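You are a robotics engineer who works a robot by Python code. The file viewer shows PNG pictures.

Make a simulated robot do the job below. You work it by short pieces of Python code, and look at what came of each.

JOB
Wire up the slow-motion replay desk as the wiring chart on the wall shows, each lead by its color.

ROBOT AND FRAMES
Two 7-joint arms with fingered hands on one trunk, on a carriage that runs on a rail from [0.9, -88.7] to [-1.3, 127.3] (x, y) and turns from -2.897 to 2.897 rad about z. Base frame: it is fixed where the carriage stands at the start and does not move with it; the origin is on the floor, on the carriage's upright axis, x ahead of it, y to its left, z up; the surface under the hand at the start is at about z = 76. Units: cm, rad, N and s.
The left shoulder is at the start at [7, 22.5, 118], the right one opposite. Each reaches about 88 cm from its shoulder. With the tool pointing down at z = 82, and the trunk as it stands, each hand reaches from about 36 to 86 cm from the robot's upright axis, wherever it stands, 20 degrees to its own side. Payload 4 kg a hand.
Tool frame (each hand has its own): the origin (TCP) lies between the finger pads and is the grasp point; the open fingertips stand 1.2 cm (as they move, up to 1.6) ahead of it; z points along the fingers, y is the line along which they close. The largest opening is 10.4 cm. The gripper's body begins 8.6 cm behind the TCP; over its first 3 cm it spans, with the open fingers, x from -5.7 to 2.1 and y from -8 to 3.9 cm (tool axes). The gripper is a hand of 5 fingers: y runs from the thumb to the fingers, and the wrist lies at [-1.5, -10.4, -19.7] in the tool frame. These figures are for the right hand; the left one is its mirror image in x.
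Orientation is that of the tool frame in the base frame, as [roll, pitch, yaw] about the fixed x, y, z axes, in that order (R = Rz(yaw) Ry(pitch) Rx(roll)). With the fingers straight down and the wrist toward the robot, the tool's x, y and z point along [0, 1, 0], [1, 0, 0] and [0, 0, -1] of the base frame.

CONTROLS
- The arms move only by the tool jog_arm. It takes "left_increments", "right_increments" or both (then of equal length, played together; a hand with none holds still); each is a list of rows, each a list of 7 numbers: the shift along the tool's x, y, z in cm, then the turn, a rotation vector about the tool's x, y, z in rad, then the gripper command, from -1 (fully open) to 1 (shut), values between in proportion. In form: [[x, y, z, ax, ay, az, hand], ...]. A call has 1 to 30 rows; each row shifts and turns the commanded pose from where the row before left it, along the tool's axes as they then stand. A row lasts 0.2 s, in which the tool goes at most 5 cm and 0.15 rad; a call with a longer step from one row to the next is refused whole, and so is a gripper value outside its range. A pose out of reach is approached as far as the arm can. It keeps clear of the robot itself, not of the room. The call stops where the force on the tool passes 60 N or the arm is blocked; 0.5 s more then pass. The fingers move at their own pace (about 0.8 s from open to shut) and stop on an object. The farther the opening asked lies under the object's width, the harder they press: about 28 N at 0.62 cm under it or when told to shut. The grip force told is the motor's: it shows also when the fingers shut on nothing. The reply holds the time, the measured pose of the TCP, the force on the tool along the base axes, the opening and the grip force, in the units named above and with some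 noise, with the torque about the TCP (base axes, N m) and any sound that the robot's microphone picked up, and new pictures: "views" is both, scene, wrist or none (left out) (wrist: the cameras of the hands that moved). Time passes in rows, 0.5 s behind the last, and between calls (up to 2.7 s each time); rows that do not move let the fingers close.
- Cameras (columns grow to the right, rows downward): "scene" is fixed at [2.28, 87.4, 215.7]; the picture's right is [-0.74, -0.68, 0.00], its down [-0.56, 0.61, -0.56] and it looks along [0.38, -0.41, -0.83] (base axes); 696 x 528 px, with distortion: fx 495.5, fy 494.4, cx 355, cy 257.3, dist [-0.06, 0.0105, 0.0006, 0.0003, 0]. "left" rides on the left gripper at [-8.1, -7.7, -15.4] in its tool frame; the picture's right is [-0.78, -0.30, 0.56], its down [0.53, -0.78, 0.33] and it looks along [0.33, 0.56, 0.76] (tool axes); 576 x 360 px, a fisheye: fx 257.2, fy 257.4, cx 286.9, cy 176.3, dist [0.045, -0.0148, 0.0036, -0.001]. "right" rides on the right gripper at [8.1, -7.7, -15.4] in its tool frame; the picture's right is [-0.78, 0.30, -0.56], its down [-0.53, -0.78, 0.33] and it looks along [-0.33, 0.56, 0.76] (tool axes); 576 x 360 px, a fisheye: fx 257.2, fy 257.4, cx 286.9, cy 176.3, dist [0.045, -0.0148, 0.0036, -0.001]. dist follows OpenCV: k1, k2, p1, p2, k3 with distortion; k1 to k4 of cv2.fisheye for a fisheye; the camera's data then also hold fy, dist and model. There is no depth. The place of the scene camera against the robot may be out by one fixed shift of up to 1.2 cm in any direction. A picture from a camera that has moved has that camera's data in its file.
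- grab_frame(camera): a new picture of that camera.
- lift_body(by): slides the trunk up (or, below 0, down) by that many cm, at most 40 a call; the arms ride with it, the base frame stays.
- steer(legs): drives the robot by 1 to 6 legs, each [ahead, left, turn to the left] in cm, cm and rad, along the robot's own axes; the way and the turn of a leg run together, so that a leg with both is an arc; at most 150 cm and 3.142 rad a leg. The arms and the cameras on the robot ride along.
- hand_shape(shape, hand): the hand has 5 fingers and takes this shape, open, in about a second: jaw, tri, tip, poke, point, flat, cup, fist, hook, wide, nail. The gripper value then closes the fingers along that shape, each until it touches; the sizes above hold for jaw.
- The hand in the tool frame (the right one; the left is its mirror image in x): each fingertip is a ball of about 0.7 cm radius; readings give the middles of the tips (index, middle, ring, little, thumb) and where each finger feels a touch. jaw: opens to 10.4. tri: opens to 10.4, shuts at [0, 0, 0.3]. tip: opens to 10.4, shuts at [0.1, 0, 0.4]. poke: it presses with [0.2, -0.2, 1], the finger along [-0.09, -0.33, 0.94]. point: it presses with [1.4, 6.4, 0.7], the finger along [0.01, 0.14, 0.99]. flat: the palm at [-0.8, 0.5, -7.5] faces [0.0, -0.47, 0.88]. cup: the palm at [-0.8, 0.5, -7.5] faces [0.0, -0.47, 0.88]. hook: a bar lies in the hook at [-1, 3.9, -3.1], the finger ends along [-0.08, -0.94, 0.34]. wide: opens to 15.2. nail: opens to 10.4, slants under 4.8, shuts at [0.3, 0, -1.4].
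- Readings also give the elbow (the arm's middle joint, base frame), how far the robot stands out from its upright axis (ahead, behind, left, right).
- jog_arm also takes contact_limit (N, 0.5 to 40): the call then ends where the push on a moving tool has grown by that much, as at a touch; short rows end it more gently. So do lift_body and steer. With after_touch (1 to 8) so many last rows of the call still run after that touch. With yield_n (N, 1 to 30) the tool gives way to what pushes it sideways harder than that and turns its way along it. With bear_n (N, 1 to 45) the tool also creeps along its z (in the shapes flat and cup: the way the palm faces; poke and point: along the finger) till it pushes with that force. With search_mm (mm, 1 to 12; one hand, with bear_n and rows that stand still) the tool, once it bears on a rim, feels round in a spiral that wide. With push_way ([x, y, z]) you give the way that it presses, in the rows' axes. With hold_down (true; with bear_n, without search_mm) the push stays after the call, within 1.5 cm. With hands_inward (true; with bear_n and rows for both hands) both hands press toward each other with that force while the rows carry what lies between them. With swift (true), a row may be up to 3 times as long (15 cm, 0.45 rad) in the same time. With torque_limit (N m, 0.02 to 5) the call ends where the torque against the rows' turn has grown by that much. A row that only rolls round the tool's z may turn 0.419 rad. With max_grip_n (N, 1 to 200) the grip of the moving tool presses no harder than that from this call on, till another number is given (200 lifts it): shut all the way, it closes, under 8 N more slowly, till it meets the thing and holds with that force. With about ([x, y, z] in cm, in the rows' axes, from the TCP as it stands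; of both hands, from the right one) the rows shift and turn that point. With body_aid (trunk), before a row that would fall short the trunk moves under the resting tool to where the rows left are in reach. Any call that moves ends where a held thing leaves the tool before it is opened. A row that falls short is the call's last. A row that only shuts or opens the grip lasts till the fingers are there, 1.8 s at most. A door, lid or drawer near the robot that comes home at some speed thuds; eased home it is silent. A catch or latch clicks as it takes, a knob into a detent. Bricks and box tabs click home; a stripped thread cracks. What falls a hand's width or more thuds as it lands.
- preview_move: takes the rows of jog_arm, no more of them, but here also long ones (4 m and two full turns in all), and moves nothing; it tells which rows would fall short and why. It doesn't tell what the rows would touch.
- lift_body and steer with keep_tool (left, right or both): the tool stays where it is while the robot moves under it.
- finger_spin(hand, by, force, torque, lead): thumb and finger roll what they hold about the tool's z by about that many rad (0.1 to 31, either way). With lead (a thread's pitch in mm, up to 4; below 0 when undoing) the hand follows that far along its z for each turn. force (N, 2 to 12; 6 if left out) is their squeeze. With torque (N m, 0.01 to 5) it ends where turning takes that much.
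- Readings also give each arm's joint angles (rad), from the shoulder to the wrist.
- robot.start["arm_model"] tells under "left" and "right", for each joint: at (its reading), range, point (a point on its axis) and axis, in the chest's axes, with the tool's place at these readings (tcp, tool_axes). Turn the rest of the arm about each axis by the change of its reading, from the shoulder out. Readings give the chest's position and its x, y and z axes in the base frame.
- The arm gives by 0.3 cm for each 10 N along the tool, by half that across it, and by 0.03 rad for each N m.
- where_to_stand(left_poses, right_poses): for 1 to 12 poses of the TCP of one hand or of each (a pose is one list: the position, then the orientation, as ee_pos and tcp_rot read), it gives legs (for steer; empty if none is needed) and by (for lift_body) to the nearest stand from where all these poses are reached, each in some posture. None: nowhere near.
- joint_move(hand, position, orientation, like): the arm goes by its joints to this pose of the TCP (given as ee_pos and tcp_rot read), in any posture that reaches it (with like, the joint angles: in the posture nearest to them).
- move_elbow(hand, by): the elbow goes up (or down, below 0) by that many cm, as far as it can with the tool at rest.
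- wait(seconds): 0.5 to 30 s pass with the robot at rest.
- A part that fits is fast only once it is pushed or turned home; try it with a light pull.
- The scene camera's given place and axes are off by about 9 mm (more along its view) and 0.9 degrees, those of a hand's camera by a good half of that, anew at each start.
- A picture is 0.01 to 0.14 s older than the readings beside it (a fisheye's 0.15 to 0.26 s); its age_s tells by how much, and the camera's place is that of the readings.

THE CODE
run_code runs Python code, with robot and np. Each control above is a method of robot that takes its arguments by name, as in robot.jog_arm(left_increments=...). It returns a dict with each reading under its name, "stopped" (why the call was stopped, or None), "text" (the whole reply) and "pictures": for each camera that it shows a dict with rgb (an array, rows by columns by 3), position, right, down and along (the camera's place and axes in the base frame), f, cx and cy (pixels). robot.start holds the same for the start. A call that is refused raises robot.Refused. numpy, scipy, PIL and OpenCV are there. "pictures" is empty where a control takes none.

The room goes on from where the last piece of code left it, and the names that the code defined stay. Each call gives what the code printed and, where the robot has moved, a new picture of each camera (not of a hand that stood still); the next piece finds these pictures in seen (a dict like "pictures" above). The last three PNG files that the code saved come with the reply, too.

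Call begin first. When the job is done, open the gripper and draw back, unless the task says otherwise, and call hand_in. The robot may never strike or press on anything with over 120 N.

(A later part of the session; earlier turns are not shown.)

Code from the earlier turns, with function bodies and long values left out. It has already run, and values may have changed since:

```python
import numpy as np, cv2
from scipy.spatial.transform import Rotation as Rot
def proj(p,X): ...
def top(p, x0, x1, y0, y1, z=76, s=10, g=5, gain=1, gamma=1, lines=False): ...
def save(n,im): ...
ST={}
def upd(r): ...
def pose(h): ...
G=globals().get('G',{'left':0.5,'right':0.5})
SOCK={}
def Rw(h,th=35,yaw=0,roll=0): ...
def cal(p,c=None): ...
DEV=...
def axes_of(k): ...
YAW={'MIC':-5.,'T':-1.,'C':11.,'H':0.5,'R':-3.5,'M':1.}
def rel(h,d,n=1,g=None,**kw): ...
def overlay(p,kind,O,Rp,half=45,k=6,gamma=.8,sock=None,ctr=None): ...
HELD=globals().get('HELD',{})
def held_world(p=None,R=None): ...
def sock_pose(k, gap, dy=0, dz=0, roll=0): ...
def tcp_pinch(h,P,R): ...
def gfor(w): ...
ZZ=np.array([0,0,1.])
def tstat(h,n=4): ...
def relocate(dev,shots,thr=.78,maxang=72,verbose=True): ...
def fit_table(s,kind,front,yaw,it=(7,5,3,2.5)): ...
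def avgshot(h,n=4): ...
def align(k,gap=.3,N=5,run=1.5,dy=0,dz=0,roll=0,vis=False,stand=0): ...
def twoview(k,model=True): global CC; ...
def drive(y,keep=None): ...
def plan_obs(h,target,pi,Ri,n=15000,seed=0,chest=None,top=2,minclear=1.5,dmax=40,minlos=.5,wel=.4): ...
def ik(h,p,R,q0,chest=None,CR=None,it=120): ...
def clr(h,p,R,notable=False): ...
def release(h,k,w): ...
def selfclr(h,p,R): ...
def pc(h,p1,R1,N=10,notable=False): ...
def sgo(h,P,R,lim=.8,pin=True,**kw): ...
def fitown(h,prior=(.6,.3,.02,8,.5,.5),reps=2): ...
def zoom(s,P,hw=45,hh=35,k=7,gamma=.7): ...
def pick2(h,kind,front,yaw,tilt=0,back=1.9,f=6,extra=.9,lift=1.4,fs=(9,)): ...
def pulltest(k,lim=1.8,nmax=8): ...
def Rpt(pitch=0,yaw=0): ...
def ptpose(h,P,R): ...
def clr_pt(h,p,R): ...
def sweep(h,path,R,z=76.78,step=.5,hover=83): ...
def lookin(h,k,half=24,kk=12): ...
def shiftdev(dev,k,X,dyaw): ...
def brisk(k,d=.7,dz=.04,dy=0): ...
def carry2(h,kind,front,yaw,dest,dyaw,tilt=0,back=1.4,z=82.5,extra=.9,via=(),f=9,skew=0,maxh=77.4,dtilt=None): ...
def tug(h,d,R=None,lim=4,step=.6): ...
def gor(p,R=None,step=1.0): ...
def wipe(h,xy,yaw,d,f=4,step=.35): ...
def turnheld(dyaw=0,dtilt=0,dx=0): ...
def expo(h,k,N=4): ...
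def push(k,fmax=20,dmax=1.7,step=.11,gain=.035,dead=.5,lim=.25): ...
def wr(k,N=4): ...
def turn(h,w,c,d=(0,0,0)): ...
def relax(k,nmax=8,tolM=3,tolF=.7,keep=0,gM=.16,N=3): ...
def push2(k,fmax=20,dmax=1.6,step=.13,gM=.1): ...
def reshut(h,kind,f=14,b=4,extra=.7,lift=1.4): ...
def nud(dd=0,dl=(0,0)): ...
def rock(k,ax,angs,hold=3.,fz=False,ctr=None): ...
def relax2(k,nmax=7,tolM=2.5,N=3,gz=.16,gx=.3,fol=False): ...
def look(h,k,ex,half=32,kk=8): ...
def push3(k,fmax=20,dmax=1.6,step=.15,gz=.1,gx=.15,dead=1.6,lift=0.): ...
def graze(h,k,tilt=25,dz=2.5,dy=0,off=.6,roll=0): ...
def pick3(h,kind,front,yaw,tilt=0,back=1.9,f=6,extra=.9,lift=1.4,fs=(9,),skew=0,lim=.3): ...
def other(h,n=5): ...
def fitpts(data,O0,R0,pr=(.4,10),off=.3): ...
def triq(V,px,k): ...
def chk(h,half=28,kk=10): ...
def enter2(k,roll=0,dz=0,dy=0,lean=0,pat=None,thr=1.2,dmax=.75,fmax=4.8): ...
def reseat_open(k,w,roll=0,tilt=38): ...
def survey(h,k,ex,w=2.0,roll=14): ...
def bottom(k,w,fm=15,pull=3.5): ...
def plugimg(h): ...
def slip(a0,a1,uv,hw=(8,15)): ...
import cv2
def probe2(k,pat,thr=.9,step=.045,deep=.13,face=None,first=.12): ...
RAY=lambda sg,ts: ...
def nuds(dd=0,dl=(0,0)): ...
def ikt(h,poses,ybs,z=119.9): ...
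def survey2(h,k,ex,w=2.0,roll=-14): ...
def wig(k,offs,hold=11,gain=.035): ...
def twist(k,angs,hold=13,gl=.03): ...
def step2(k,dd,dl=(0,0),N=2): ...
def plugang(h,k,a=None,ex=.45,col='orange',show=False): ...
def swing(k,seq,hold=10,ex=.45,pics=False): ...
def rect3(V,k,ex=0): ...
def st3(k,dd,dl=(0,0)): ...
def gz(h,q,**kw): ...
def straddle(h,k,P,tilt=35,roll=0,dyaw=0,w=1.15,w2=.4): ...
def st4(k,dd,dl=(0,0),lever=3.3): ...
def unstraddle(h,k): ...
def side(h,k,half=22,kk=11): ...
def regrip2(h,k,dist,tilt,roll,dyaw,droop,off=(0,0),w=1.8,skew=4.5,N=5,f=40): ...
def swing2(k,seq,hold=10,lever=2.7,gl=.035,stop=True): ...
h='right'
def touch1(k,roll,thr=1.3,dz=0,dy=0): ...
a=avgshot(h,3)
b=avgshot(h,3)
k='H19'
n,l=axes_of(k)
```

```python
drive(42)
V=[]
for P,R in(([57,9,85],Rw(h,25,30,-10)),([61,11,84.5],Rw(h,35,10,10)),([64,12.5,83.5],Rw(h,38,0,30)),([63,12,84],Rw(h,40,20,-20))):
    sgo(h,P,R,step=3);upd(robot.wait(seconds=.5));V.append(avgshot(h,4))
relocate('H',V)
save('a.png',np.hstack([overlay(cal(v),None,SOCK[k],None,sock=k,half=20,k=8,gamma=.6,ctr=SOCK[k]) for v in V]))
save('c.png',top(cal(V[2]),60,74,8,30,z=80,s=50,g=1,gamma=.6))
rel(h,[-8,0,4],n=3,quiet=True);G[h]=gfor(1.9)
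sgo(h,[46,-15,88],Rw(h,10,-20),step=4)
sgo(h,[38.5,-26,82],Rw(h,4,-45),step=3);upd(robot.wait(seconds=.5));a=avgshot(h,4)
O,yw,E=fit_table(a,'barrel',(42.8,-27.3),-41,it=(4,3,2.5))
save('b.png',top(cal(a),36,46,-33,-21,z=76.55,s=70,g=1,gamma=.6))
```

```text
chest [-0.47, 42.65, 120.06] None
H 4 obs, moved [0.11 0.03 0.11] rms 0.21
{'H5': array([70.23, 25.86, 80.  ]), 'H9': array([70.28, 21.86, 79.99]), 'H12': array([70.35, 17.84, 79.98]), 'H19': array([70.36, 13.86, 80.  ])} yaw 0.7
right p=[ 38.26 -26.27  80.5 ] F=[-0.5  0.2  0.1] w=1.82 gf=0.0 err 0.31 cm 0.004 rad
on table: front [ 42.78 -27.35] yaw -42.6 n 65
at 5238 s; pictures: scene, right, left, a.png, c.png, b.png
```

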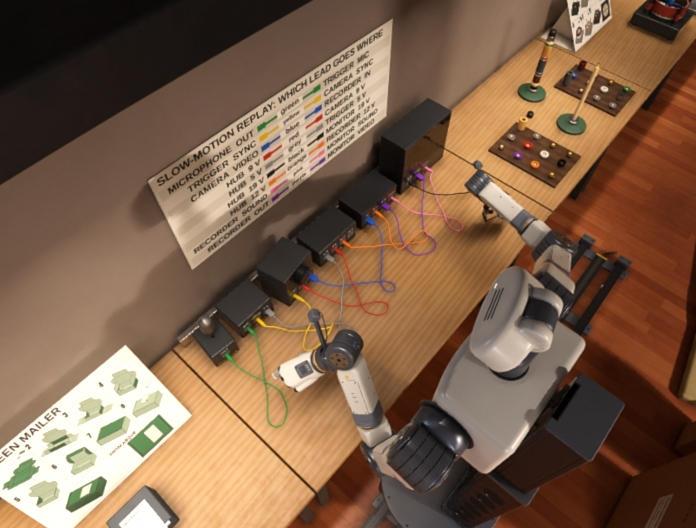

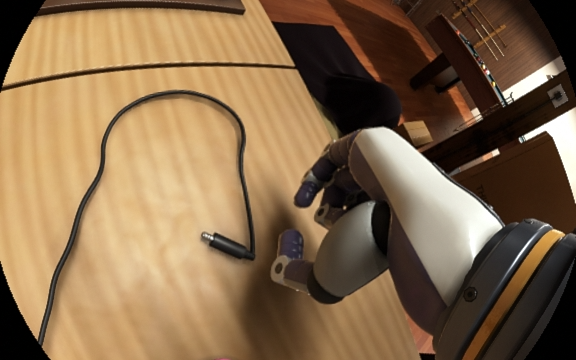

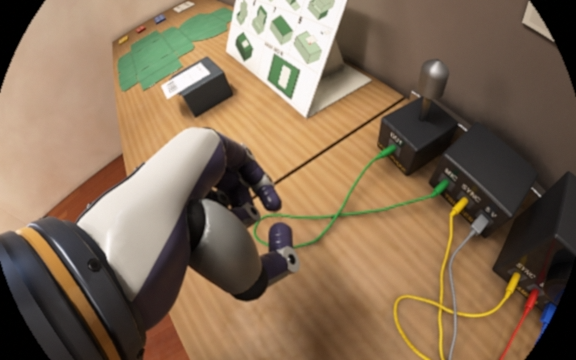

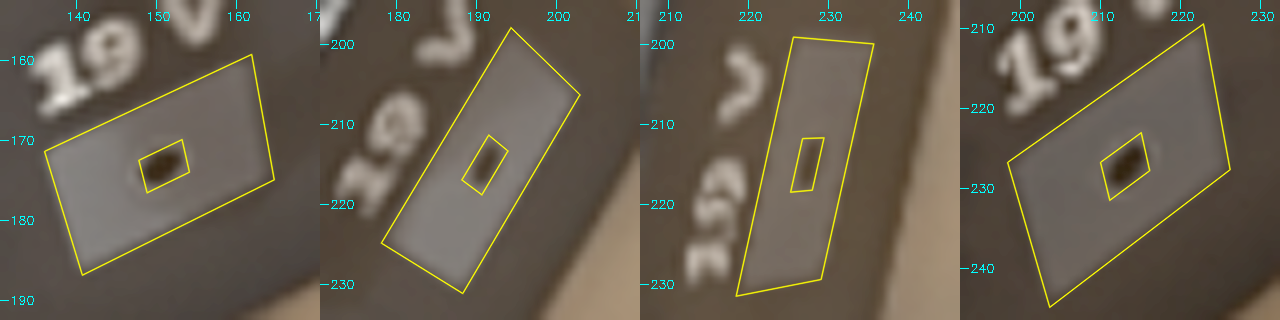

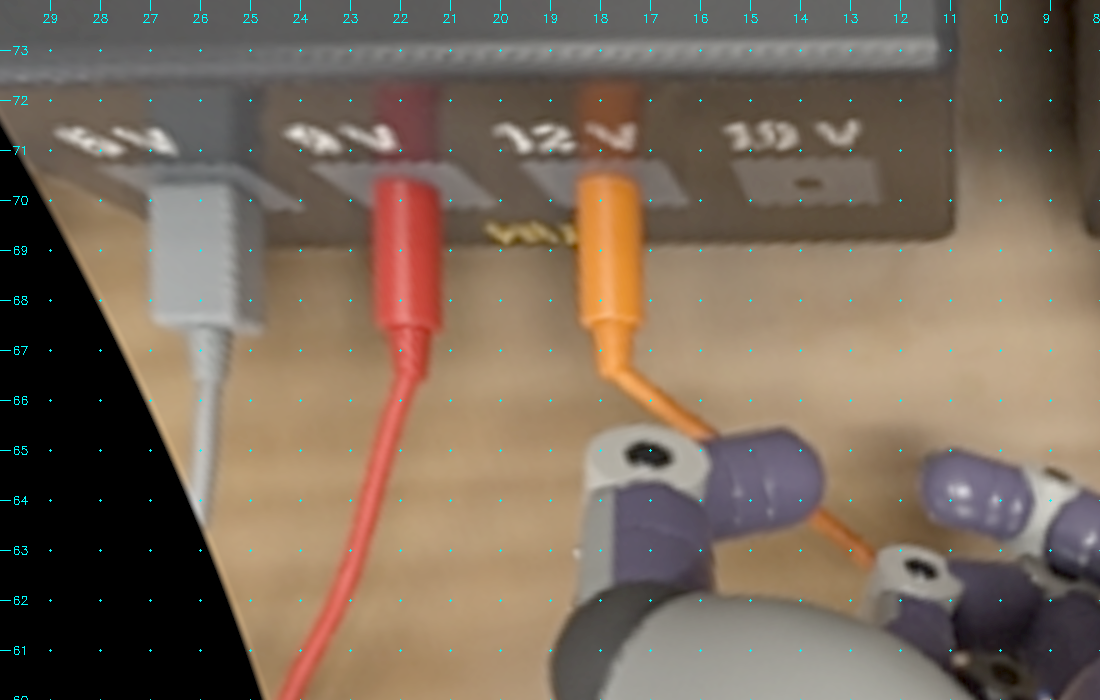

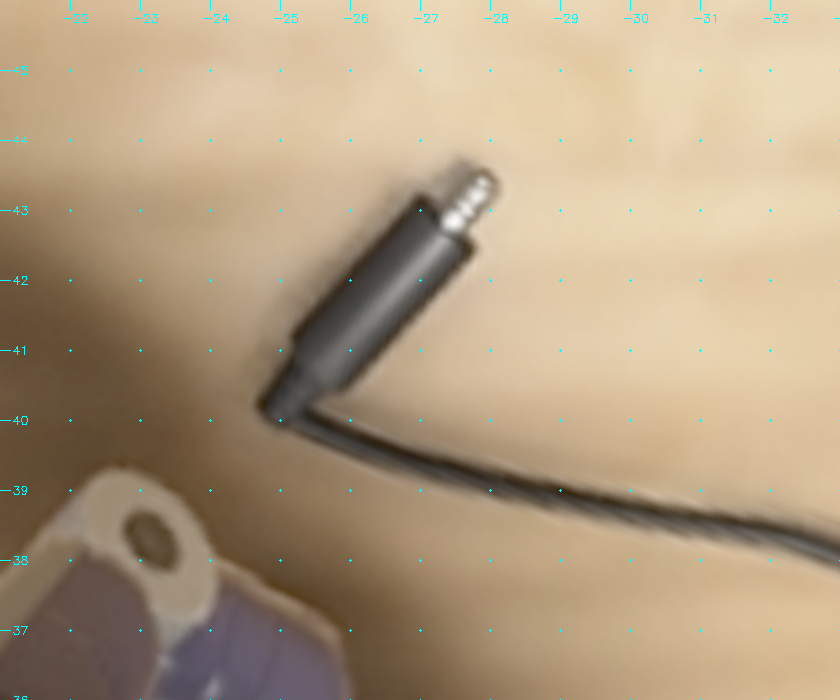

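```python
pick3(h,'barrel',(42.8,-27.35),-43,tilt=3,back=1.85,f=6,fs=(9,12),skew=-2,extra=.8)
save('b.png',chk(h))
```

```text
[(15.78, 'M', 18), (15.98, 'plug', 18)]
right p=[ 41.18 -25.85  75.32] F=[0.14 0.31 1.35] w=1.89 gf=0.2
tips [ 40.15 -27.18  76.76  42.54 -24.83  76.85]
right p=[ 41.2  -25.83  75.36] F=[-1.27 -0.5   3.08] w=0.78 gf=5.8 | right_touch: [[0.38, 0.47, -1.29], -, -, -, [0.13, -0.68, -1.33]]
tips [ 40.7  -26.74  76.78  42.09 -25.    76.93]
on table: front [ 42.37 -27.5 ] yaw -52.9 n 53
grip 8.9 0.58
grip 11.8 0.55
touch [ 0.39  0.49 -1.05  0.23 -0.72 -1.31] w,gf [ 0.54 12.2 ] tips [ 0.41  0.86 -1.27  0.18 -1.2  -1.55] others []
O [ 1.84  0.24 -1.17] axis [0.99 0.13 0.05]
at 5251 s; pictures: scene, right, a.png, b.png
```

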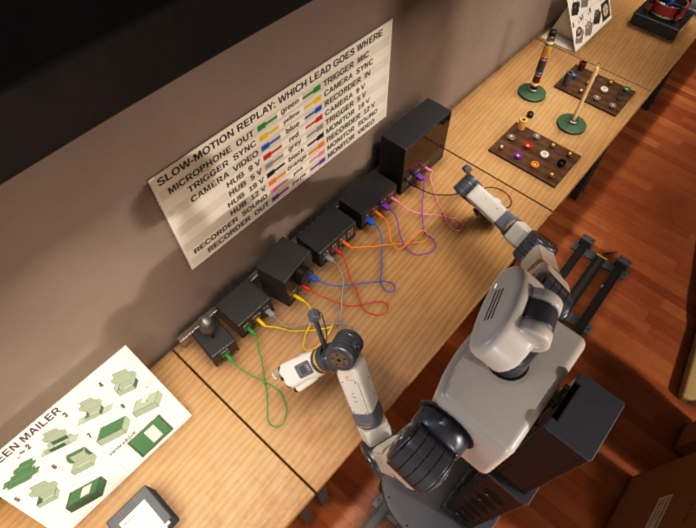

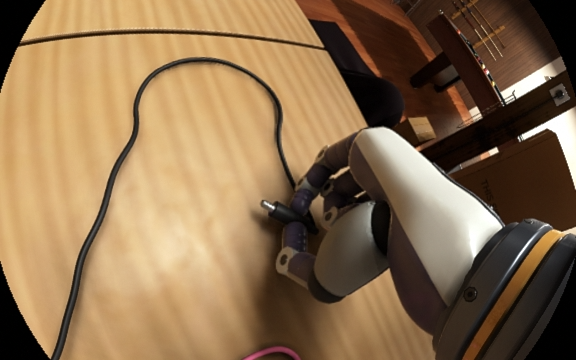

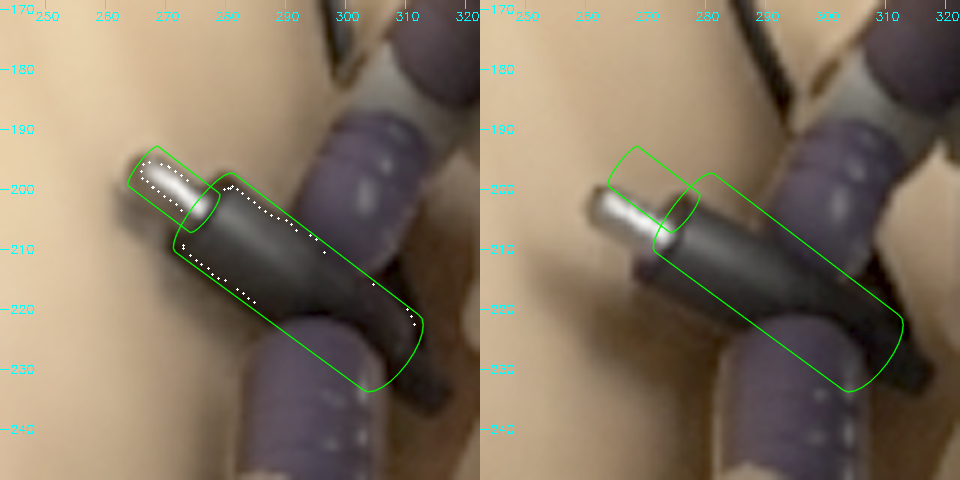

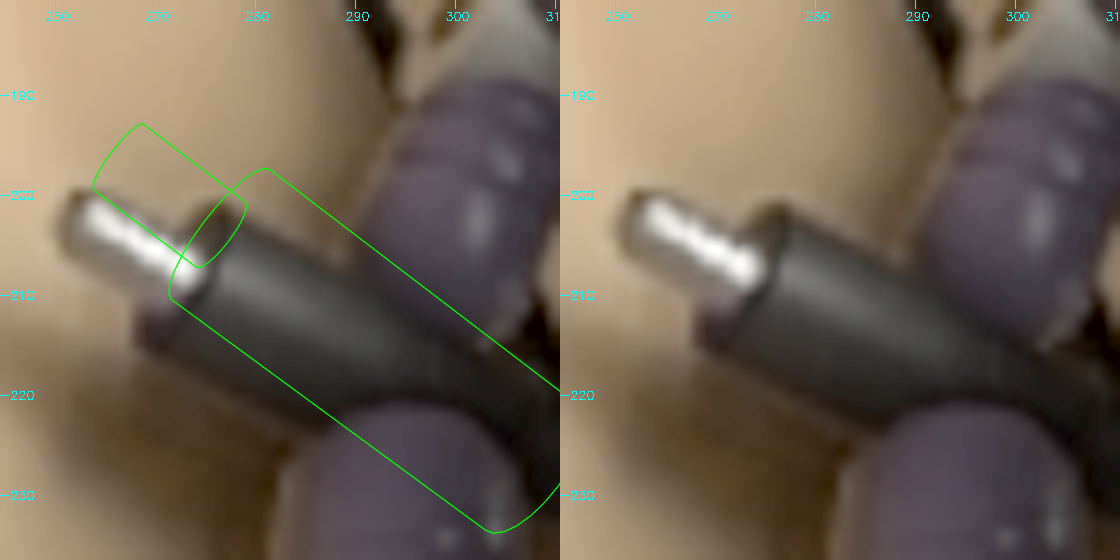

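```python
import inspect
print(pose(h)[0],ST['right_gripper_width'],ST['right_grip_force'])
rel(h,[0,0,3],n=4,quiet=True);tstat(h,3)
ax=np.array([1,-.05,.05]);ax/=np.linalg.norm(ax);zz=np.array([0,0,-1.]);yy=np.cross(zz,ax);yy/=np.linalg.norm(yy);zz=np.cross(ax,yy)
HELD['R']=np.array([ax,yy,zz]).T;HELD['O']=np.array([1.95,-.17,-1.15])
save('a.png',chk(h))
```

```text
[ 41.31 -25.66  76.61] 0.54 11.7
touch [ 0.37  0.49 -1.09  0.22 -0.71 -1.33] w,gf [ 0.54 11.87] tips [ 0.41  0.86 -1.27  0.18 -1.2  -1.55] others []
at 5253 s; pictures: scene, right, a.png
```

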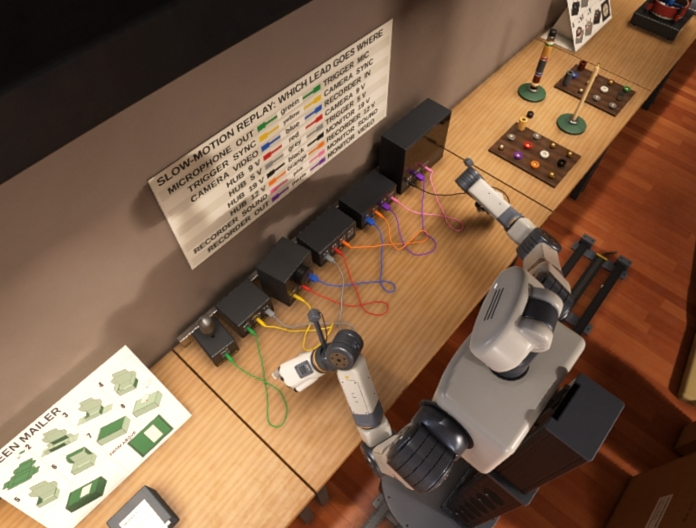

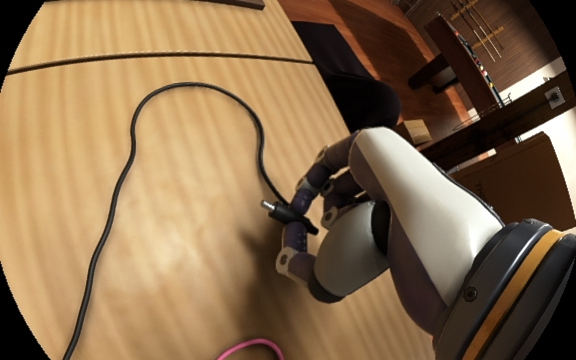

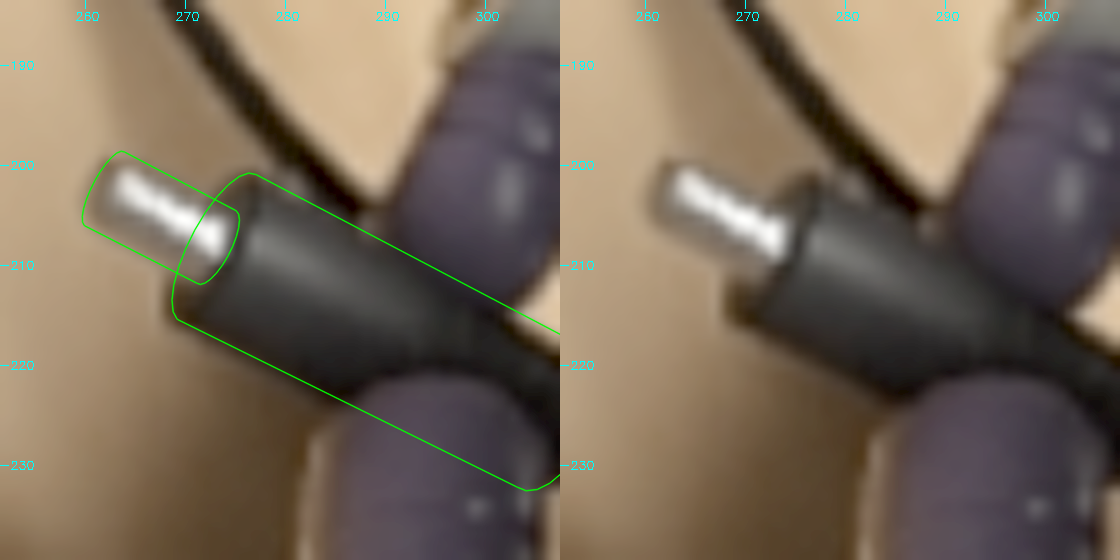

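```python
fitown(h,prior=(.5,.1,.02,8,.5,.5))
print(SOCK['M19'],SOCK['H12'],SOCK['H19'])
for P,R in(((41.5,-24,84),Rw(h,5,-40)),((42,-14,87),Rw(h,5,-25,5)),((46,-2,88),Rw(h,5,-12,12))):
    r=sgo(h,P,R,step=1.3,astep=.06);print(pose(h)[0],ST['right_gripper_width'],ST['right_grip_force'],ST['right_wrist_force'])
    if ST['right_gripper_width']<.3: break
tstat(h,2)
```

```text
fit d [-0.01  0.   -0.   -0.3  -0.03 -0.  ] n [(19, 38)] rms 1.00 O [ 1.89 -0.1  -1.15] tilt 2.8 yaw 2.8 anch [ 1.63  0.   -0.  ] off []
[ 70.44 -18.13  79.97] [70.35 17.84 79.98] [70.36 13.86 80.  ]
[ 41.13 -24.02  82.54] 0.54 11.9 [0.1, -0.3, 0.5]
[ 41.99 -13.71  85.54] 0.54 12.1 [0.8, 0.3, -1.2]
[45.77 -1.9  86.39] 0.52 12.2 [0.0, -0.3, 0.1]
touch [ 0.28  0.51 -1.04  0.26 -0.57 -1.3 ] w,gf [ 0.52 11.95] tips [ 0.41  0.86 -1.27  0.18 -1.2  -1.55] others []
at 5259 s; pictures: scene, right
```

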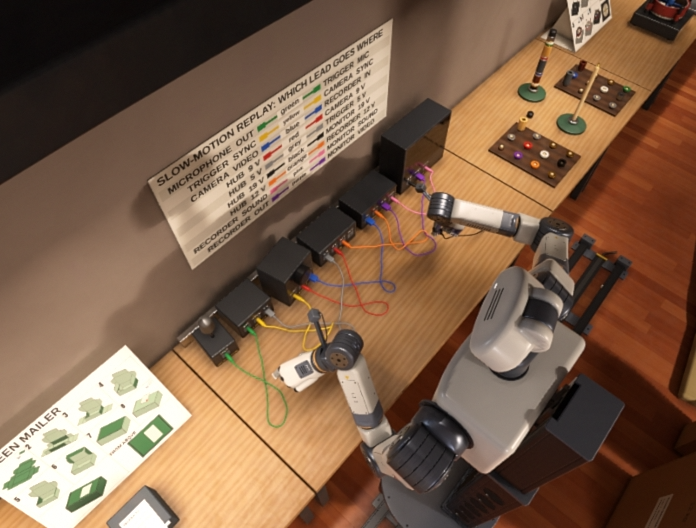

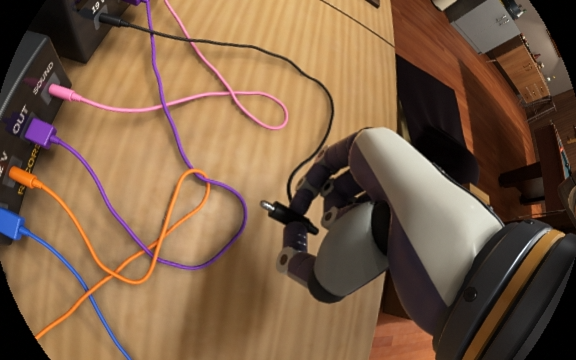

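```python
k='H19';n,l=axes_of(k)
for P,R in(((50,7,87.5),Rw(h,4,-5,22)),((55,12.5,86.5),Rw(h,3,-2,34))):
    r=sgo(h,P,R,step=1.2,astep=.06);print(pose(h)[0],ST['right_gripper_width'],ST['right_grip_force'],ST['right_wrist_force'])
    if ST['right_gripper_width']<.3: break
tstat(h,2);save('a.png',chk(h))
for ro in(25,30,34,38):
    print(ro,pc(h,*sock_pose(k,.3,roll=ro)),clr(h,*sock_pose(k,-.88,roll=ro)))
```

```text
[49.96  7.36 86.1 ] 0.52 12.1 [-0.1, 0.0, -0.7]
[54.78 13.28 84.98] 0.53 12.1 [-0.1, 0.5, 0.1]
touch [ 0.4   0.51 -1.18  0.26 -0.62 -1.27] w,gf [ 0.53 11.8 ] tips [ 0.41  0.86 -1.27  0.29 -1.18 -1.58] others []
25 ((0.7, 'plug', 2), 38.0) [(0.25, 'R', 7), (0.43, 'H', 3)]
30 ((0.99, 'plug', 2), 38.3) [(0.21, 'R', 8), (0.43, 'H', 3)]
34 ((1.17, 'plug', 7), 38.4) [(0.15, 'R', 8), (0.43, 'H', 3)]
38 ((1.03, 'plug', 7), 38.5) [(0.15, 'R', 8), (0.45, 'H', 3)]
at 5264 s; pictures: scene, right, a.png
```

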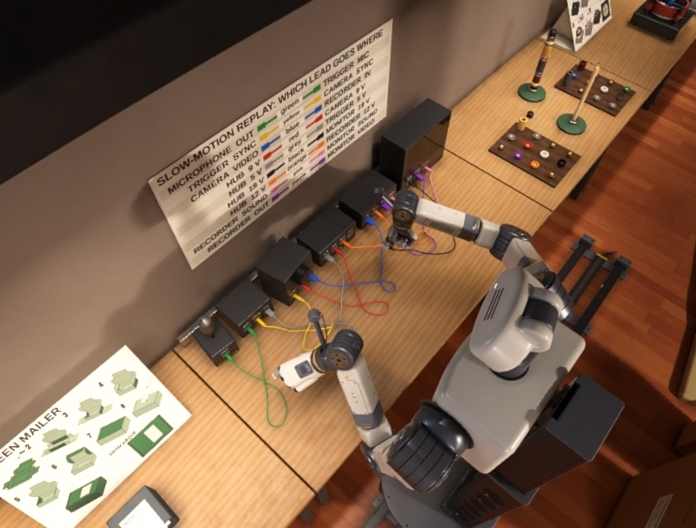

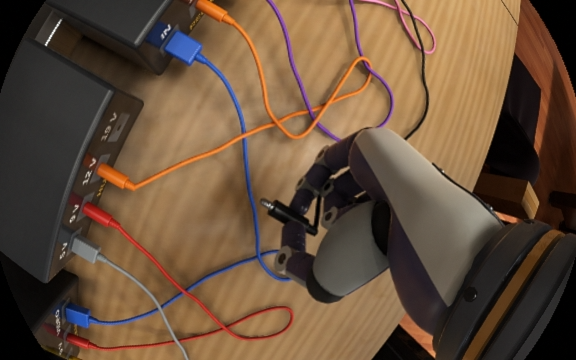

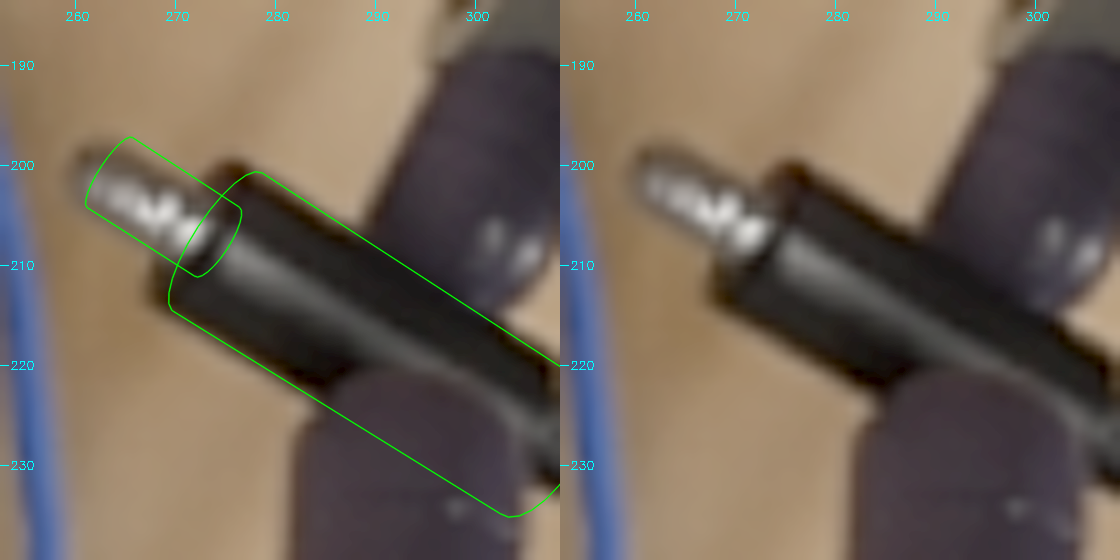

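```python
save('a.png',fitown(h,prior=(.5,.1,.02,8,.5,.5)))
p1,R1=sock_pose(k,4,roll=34);print(p1)
sgo(h,p1+[0,0,2.5],R1,pin=False,step=1.2,astep=.06);tstat(h,2)
pi_,Ri_=sock_pose(k,1.5,roll=34)
OB=plan_obs('left',SOCK[k]-n*2.5,pi_,Ri_)
print(pose('left'))
```

```text
fit d [ 0.03 -0.01 -0.    0.45 -0.04 -0.  ] n [(20, 31)] rms 0.81 O [ 2.13 -0.15 -1.14] tilt 2.8 yaw -0.3 anch [ 1.86 -0.01 -0.  ] off []
[63.4  14.35 78.9 ]
right p=[63.45 14.48 81.7 ] F=[-0.1  0.5 -0.6] w=0.52 gf=12.0 | right_touch: [[0.37, 0.51, -1.18], -, -, -, [0.29, -0.62, -1.38]] err 0.33 cm 0.012 rad
touch [ 0.36  0.54 -1.19  0.29 -0.58 -1.31] w,gf [ 0.52 11.9 ] tips [ 0.41  0.86 -1.27  0.3  -1.12 -1.5 ] others []
phi 50 el 11 d 25 los 0.7 az -37 e 9 roll 67 [68.78 24.27 86.83] elbow [29.98 60.64 95.93]
phi 50 el 12 d 29 los 0.7 az -48 e 1 roll 55 [64.68 23.13 84.19] elbow [32.48 62.66 98.32]
(array([45.83, 63.82, 95.68]), array([[-0.87,  0.27,  0.41],
       [ 0.24,  0.96, -0.11],
       [-0.43,  0.01, -0.9 ]]))
at 5267 s; pictures: scene, right, a.png
```

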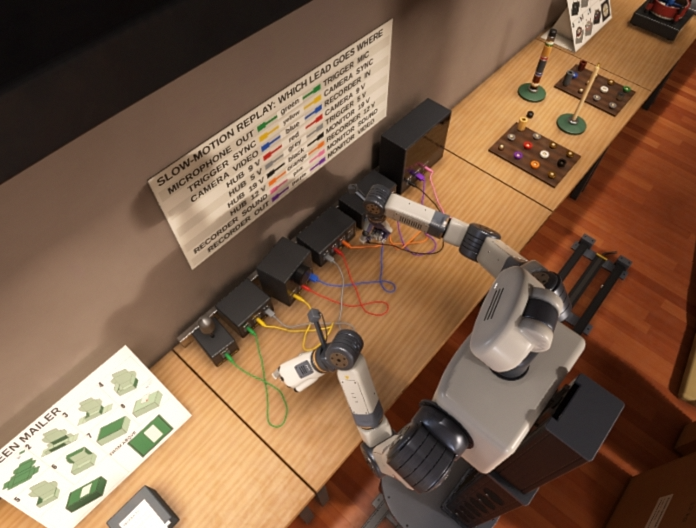

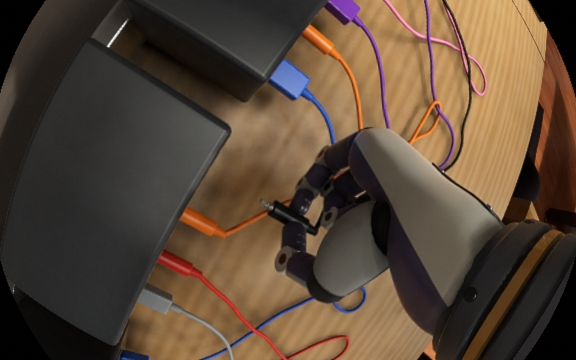

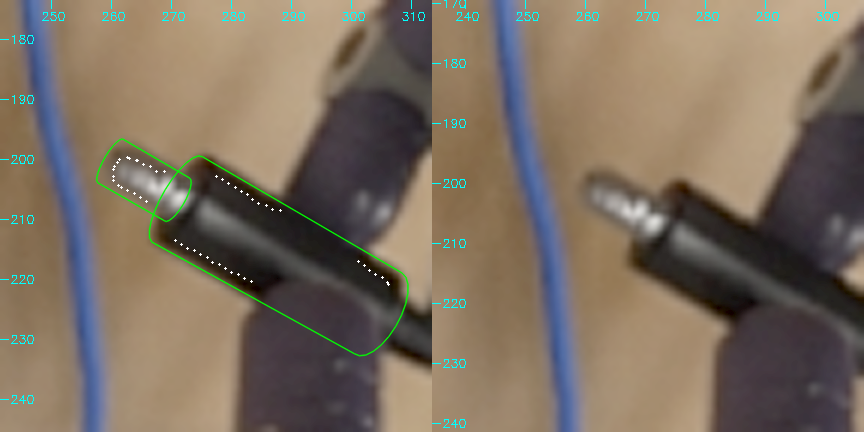

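```python
p,R=pose(h);O_,Rp=held_world(p,R);print(O_)
OB=plan_obs('left',O_,p,R,minclear=2.5,top=4,n=25000,minlos=.3)
for a in OB: print(clr('left',*a),pc('left',*a),np.round(a[1],2).tolist())
```

```text
[65.5  13.95 82.81]
phi 51 el 12 d 24 los 0.6 az -34 e 14 roll 52 [68.09 23.61 90.18] elbow [28.88 59.87 95.06]
phi 51 el 11 d 25 los 0.7 az -37 e 6 roll 61 [67.2  24.01 87.96] elbow [30.58 62.99 96.22]
phi 53 el 13 d 24 los 0.5 az -37 e 1 roll 60 [68.46 23.45 86.81] elbow [33.22 62.61 99.24]
phi 53 el 15 d 23 los 0.4 az -37 e 1 roll 69 [69.29 23.19 88.08] elbow [ 34.92  62.99 101.56]
[(3.44, 'lens', 15), (4.16, 'C', 12)] ((3.44, 'lens', 15), 7.1) [[0.72, 0.06, 0.69], [0.6, -0.56, -0.58], [0.35, 0.83, -0.44]]
[(4.04, 'H', 2), (4.22, 'lens', 15)] ((4.04, 'H', 2), 6.3) [[0.73, 0.07, 0.68], [0.51, -0.72, -0.47], [0.46, 0.69, -0.56]]
[(2.64, 'H', 2), (3.01, 'lens', 16)] ((2.64, 'H', 2), 5.7) [[0.77, 0.12, 0.62], [0.48, -0.74, -0.46], [0.41, 0.66, -0.63]]
[(2.65, 'H', 2), (3.94, 'lens', 16)] ((2.65, 'H', 2), 5.5) [[0.72, 0.06, 0.69], [0.43, -0.82, -0.38], [0.54, 0.57, -0.62]]
at 5267 s; pictures: none, as the robot has not moved
```

```python
pL,RL=OB[1];w=pL+[-14,8,6];p0,R0=pose('left')
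wv=Rot.from_matrix(RL@R0.T).as_rotvec();print(np.degrees(wv),np.degrees(np.linalg.norm(wv)))
q=np.array(ST['left_joint angles']);ch=np.array(ST['chest position'])
for t in np.linspace(0,1,8)[1:]:
    p_,R_=p0+(w-p0)*t,Rot.from_rotvec(wv*t).as_matrix()@R0
    q,e,ea,m,pts=ik('left',p_,R_,q,chest=ch,it=60);print(round(t,2),q.round(2),round(e,2),round(m,2),clr('left',p_,R_)[0],round(selfclr('left',p_,R_),1),pts[3])
```

```text
[  69.64  -52.74 -110.02] 140.48249535742028
0.14 [ 0.04 -0.1  -0.43  2.35 -0.83 -1.65  1.13] 0.0 0.16 (19.26, 'table', 2) 34.9 [ 9.57 60.72 86.57]
0.29 [-0.    0.05 -0.58  2.33 -0.81 -1.43  1.14] 0.0 0.18 (18.16, 'table', 2) 31.0 [ 8.02 65.64 86.19]
0.43 [ 0.03  0.2  -0.7   2.28 -0.79 -1.2   1.13] 0.0 0.23 (17.14, 'table', 2) 28.5 [ 8.87 70.59 86.69]
0.57 [ 0.12  0.33 -0.81  2.21 -0.74 -0.98  1.09] 0.0 0.31 (16.28, 'table', 2) 27.5 [11.64 74.71 87.96]
0.71 [ 0.25  0.42 -0.91  2.12 -0.67 -0.74  0.99] 0.0 0.4 (15.54, 'lens', 0) 24.3 [15.62 77.42 89.82]
0.86 [ 0.44  0.47 -1.03  2.   -0.52 -0.5   0.84] 0.0 0.51 (15.01, 'lens', 0) 19.7 [20.76 78.81 92.52]
1.0 [ 0.71  0.47 -1.22  1.85 -0.31 -0.28  0.65] 0.0 0.66 (13.88, 'lens', 2) 15.6 [27.28 78.93 97.09]
at 5267 s; pictures: none, as the robot has not moved
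```

```python
sgo('left',w,RL,pin=False,step=3,astep=.1)
sgo('left',pL,RL,pin=False,step=1.5,contact_limit=5,lim=1.5);upd(robot.wait(seconds=.5))
save('a.png',side(h,k,half=28,kk=9))
```

```text
at 5280 s; pictures: scene, left, a.png
```

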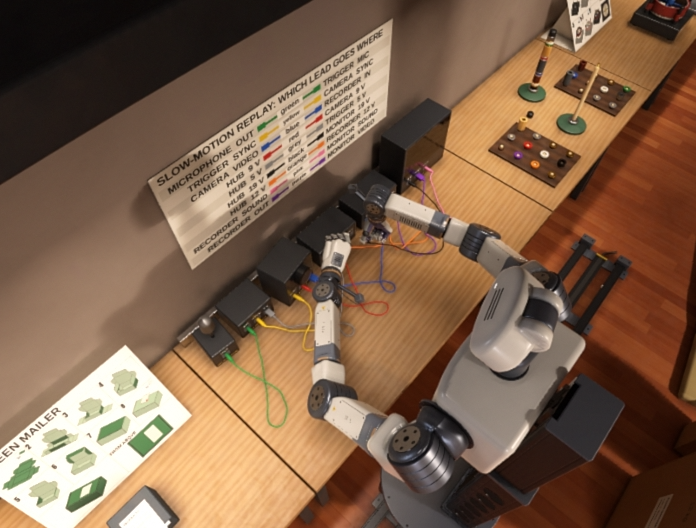

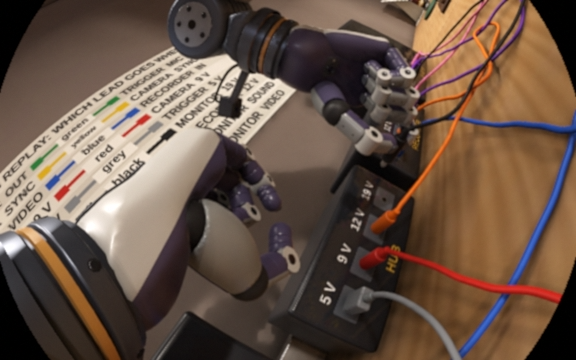

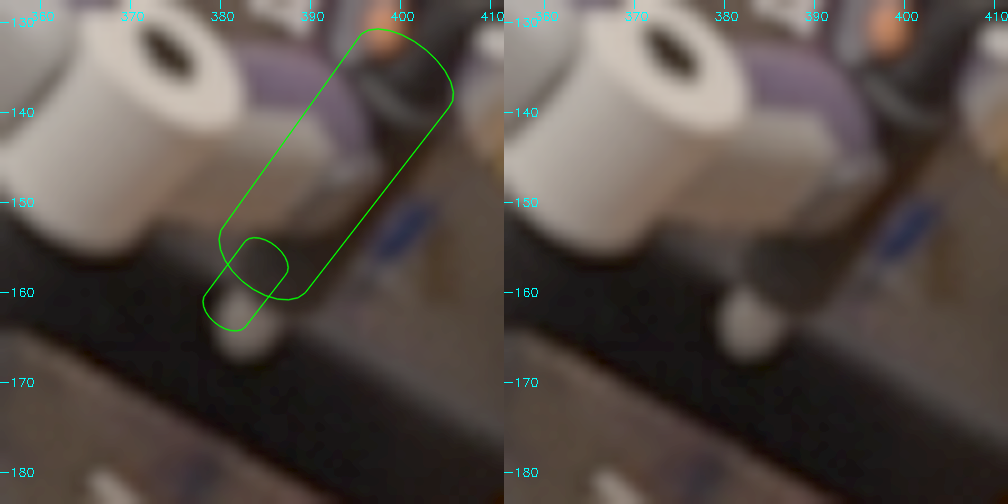

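```python
b=other(h,10);c=cal(b[0]);O_,Rp=held_world(b[1],b[2])
im=b[0]['rgb'].astype(np.float32);x0,y0=370,125
cr=im[y0:y0+50,x0:x0+45];cr=np.clip(cr/70,0,1)**.8*255
cr=cv2.resize(cr,None,fx=16,fy=16,interpolation=cv2.INTER_CUBIC).clip(0,255).astype(np.uint8)
cr2=cr.copy()
for t in np.linspace(-3.5,.88,20):
    u=(np.array(proj(c,O_+Rp[:,0]*t))-[x0,y0]+.5)*16;cv2.circle(cr2,tuple(int(a) for a in u),3,(0,255,0),-1)
save('a.png',np.hstack([cr2,cr]))
print([proj(c,O_+d) for d in(0*n,Rp[:,0]*.88,-Rp[:,0]*2.85,ZZ*-.5,l*.5)], proj(c,SOCK[k]))
save('b.png',overlay(c,None,SOCK[k],None,sock=k,half=25,k=10,gamma=.6))
```

```text
[array([384.98, 156.19]), array([380.57, 161.99]), array([400.51, 135.35]), array([389.51, 158.78]), array([384.04, 159.52])] [384.25 198.42]
at 5280 s; pictures: a.png, b.png
```

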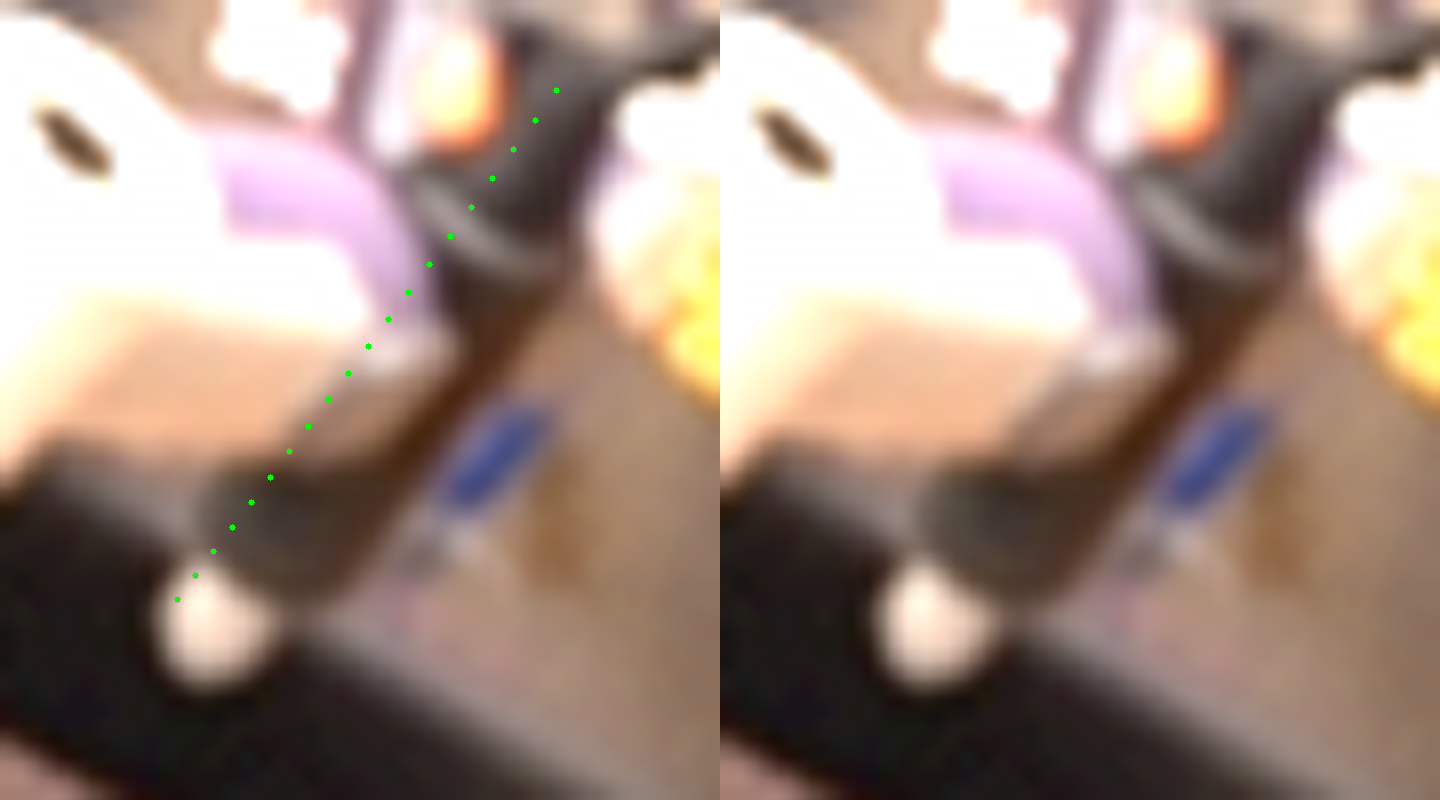

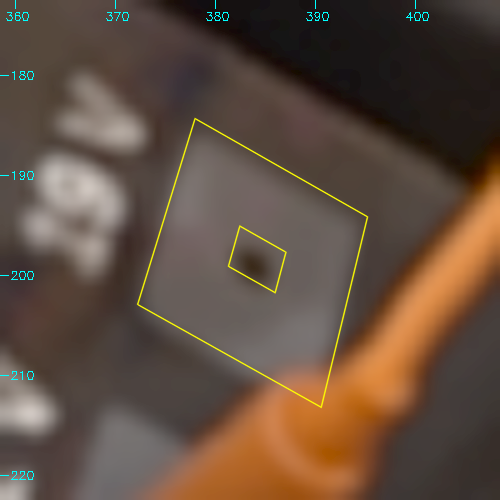

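```python
p,R=pose(h)
HELD['O']=HELD['O']+R.T@np.array([-.07,.02,-.22]);HELD['R']=R.T@Rot.from_rotvec(np.radians(2)*l).as_matrix()@R@HELD['R']
print(held_world(p,R)[1][:,0])
for s_ in(4,2,.5,0,-.88): print(s_,clr(h,*sock_pose(k,s_,roll=34)),selfclr(h,*sock_pose(k,s_,roll=34)))
p1,R1=sock_pose(k,2.2,roll=34);sgo(h,p1+[0,0,1.5],R1,pin=False,step=1.,astep=.05,lim=.5,contact_limit=4)
align(k,gap=.5,roll=34);tstat(h,2);twoview(k)
```

```text
[ 1.    0.02 -0.04]
4 [(2.56, 'plug', 2), (2.73, 'table', 6)] 6.441915703962973
2 [(1.64, 'plug', 2), (2.73, 'table', 6)] 6.0805281851048
0.5 [(1.32, 'plug', 7), (1.94, 'H', 3)] 6.026190736990099
0 [(1.23, 'plug', 7), (1.45, 'H', 3)] 6.050291127698255
-0.88 [(0.58, 'H', 3), (0.65, 'R', 8)] 6.143537070190854
align err [-0.02 -0.14 -0.07] sd [0.01 0.06 0.04]
touch [ 0.14  0.38 -1.11  0.24 -0.69 -1.31] w,gf [ 0.53 11.85] tips [ 0.41  0.86 -1.27  0.09 -1.21 -1.5 ] others []
loc right [-0.39 -0.75  0.21] 0.25
loc left [ 0.14  0.04 -0.02] 0.93
model tip rel [-0.21  0.73 -0.4 ] hole px [263.9 190.5] [383.72 199.36]
at 5286 s; pictures: scene, right, a.png
```

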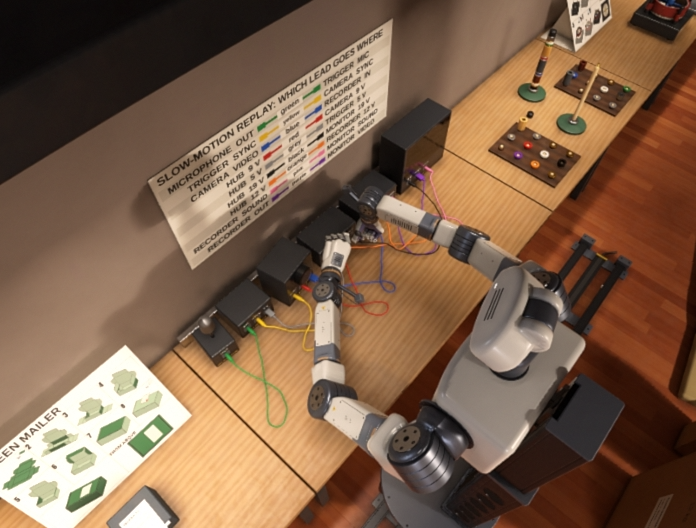

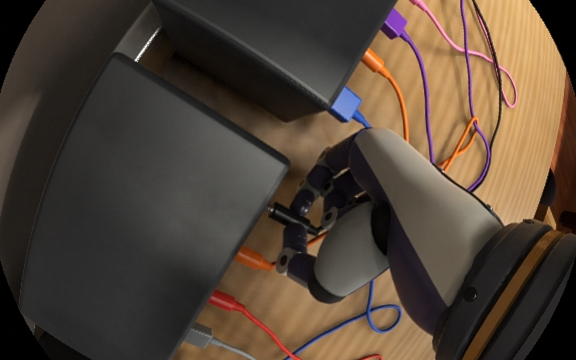

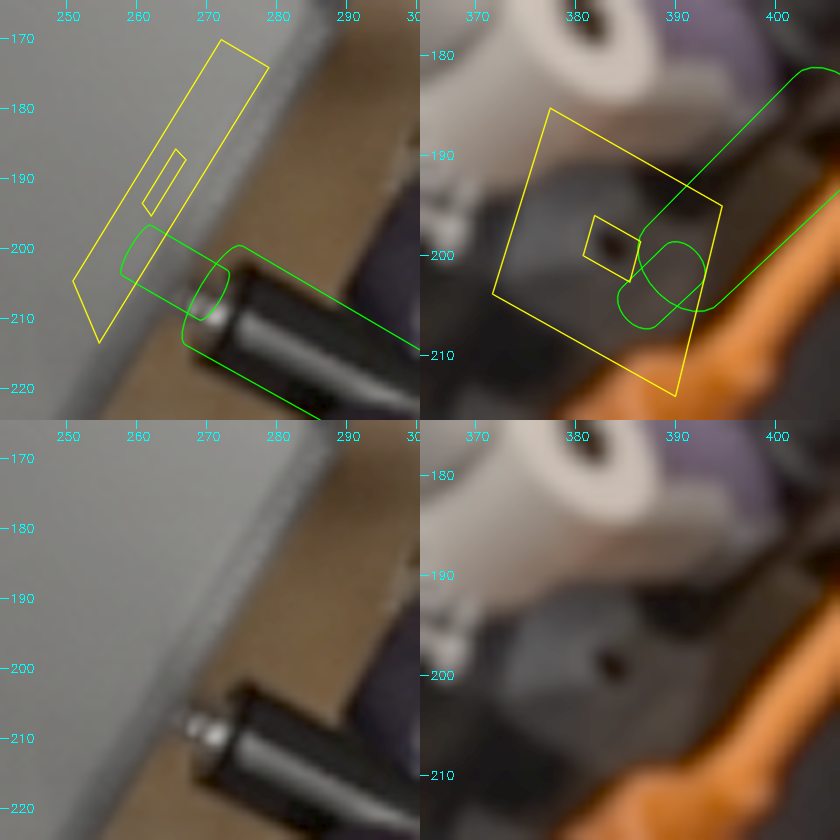

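```python
A=chk(h);print(ST['right_wrist_force'])
def sidebig(ctr,half=25,gain=70,kk=14,nn=10):
    b=other(h,nn);c=cal(b[0]);O_,Rp=held_world(b[1],b[2]);u0=np.array(proj(c,ctr));x0,y0=(u0-half).astype(int)
    cr=b[0]['rgb'].astype(np.float32)[y0:y0+2*half,x0:x0+2*half];cr=np.clip(cr/gain,0,1)**.8*255
    cr=cv2.resize(cr,None,fx=kk,fy=kk,interpolation=cv2.INTER_CUBIC).clip(0,255).astype(np.uint8);cr2=cr.copy()
    for t in np.r_[np.linspace(-2.85,0,8),.44,.88]:
        u=(np.array(proj(c,O_+Rp[:,0]*t))-[x0,y0]+.5)*kk;cv2.circle(cr2,tuple(int(a) for a in u),3,(0,255,0),-1)
    u=(np.array(proj(c,SOCK[k]))-[x0,y0]+.5)*kk;cv2.circle(cr2,tuple(int(a) for a in u),4,(255,255,0),-1);print(x0,y0)
    return np.hstack([cr2,cr])
save('a.png',A);save('b.png',sidebig(SOCK[k]-n*1.5,gain=90));print(held_world(*pose(h))[0])
```

```text
[0.6, 0.4, 0.2]
366 165
[68.87 14.04 79.98]
at 5286 s; pictures: a.png, b.png
```

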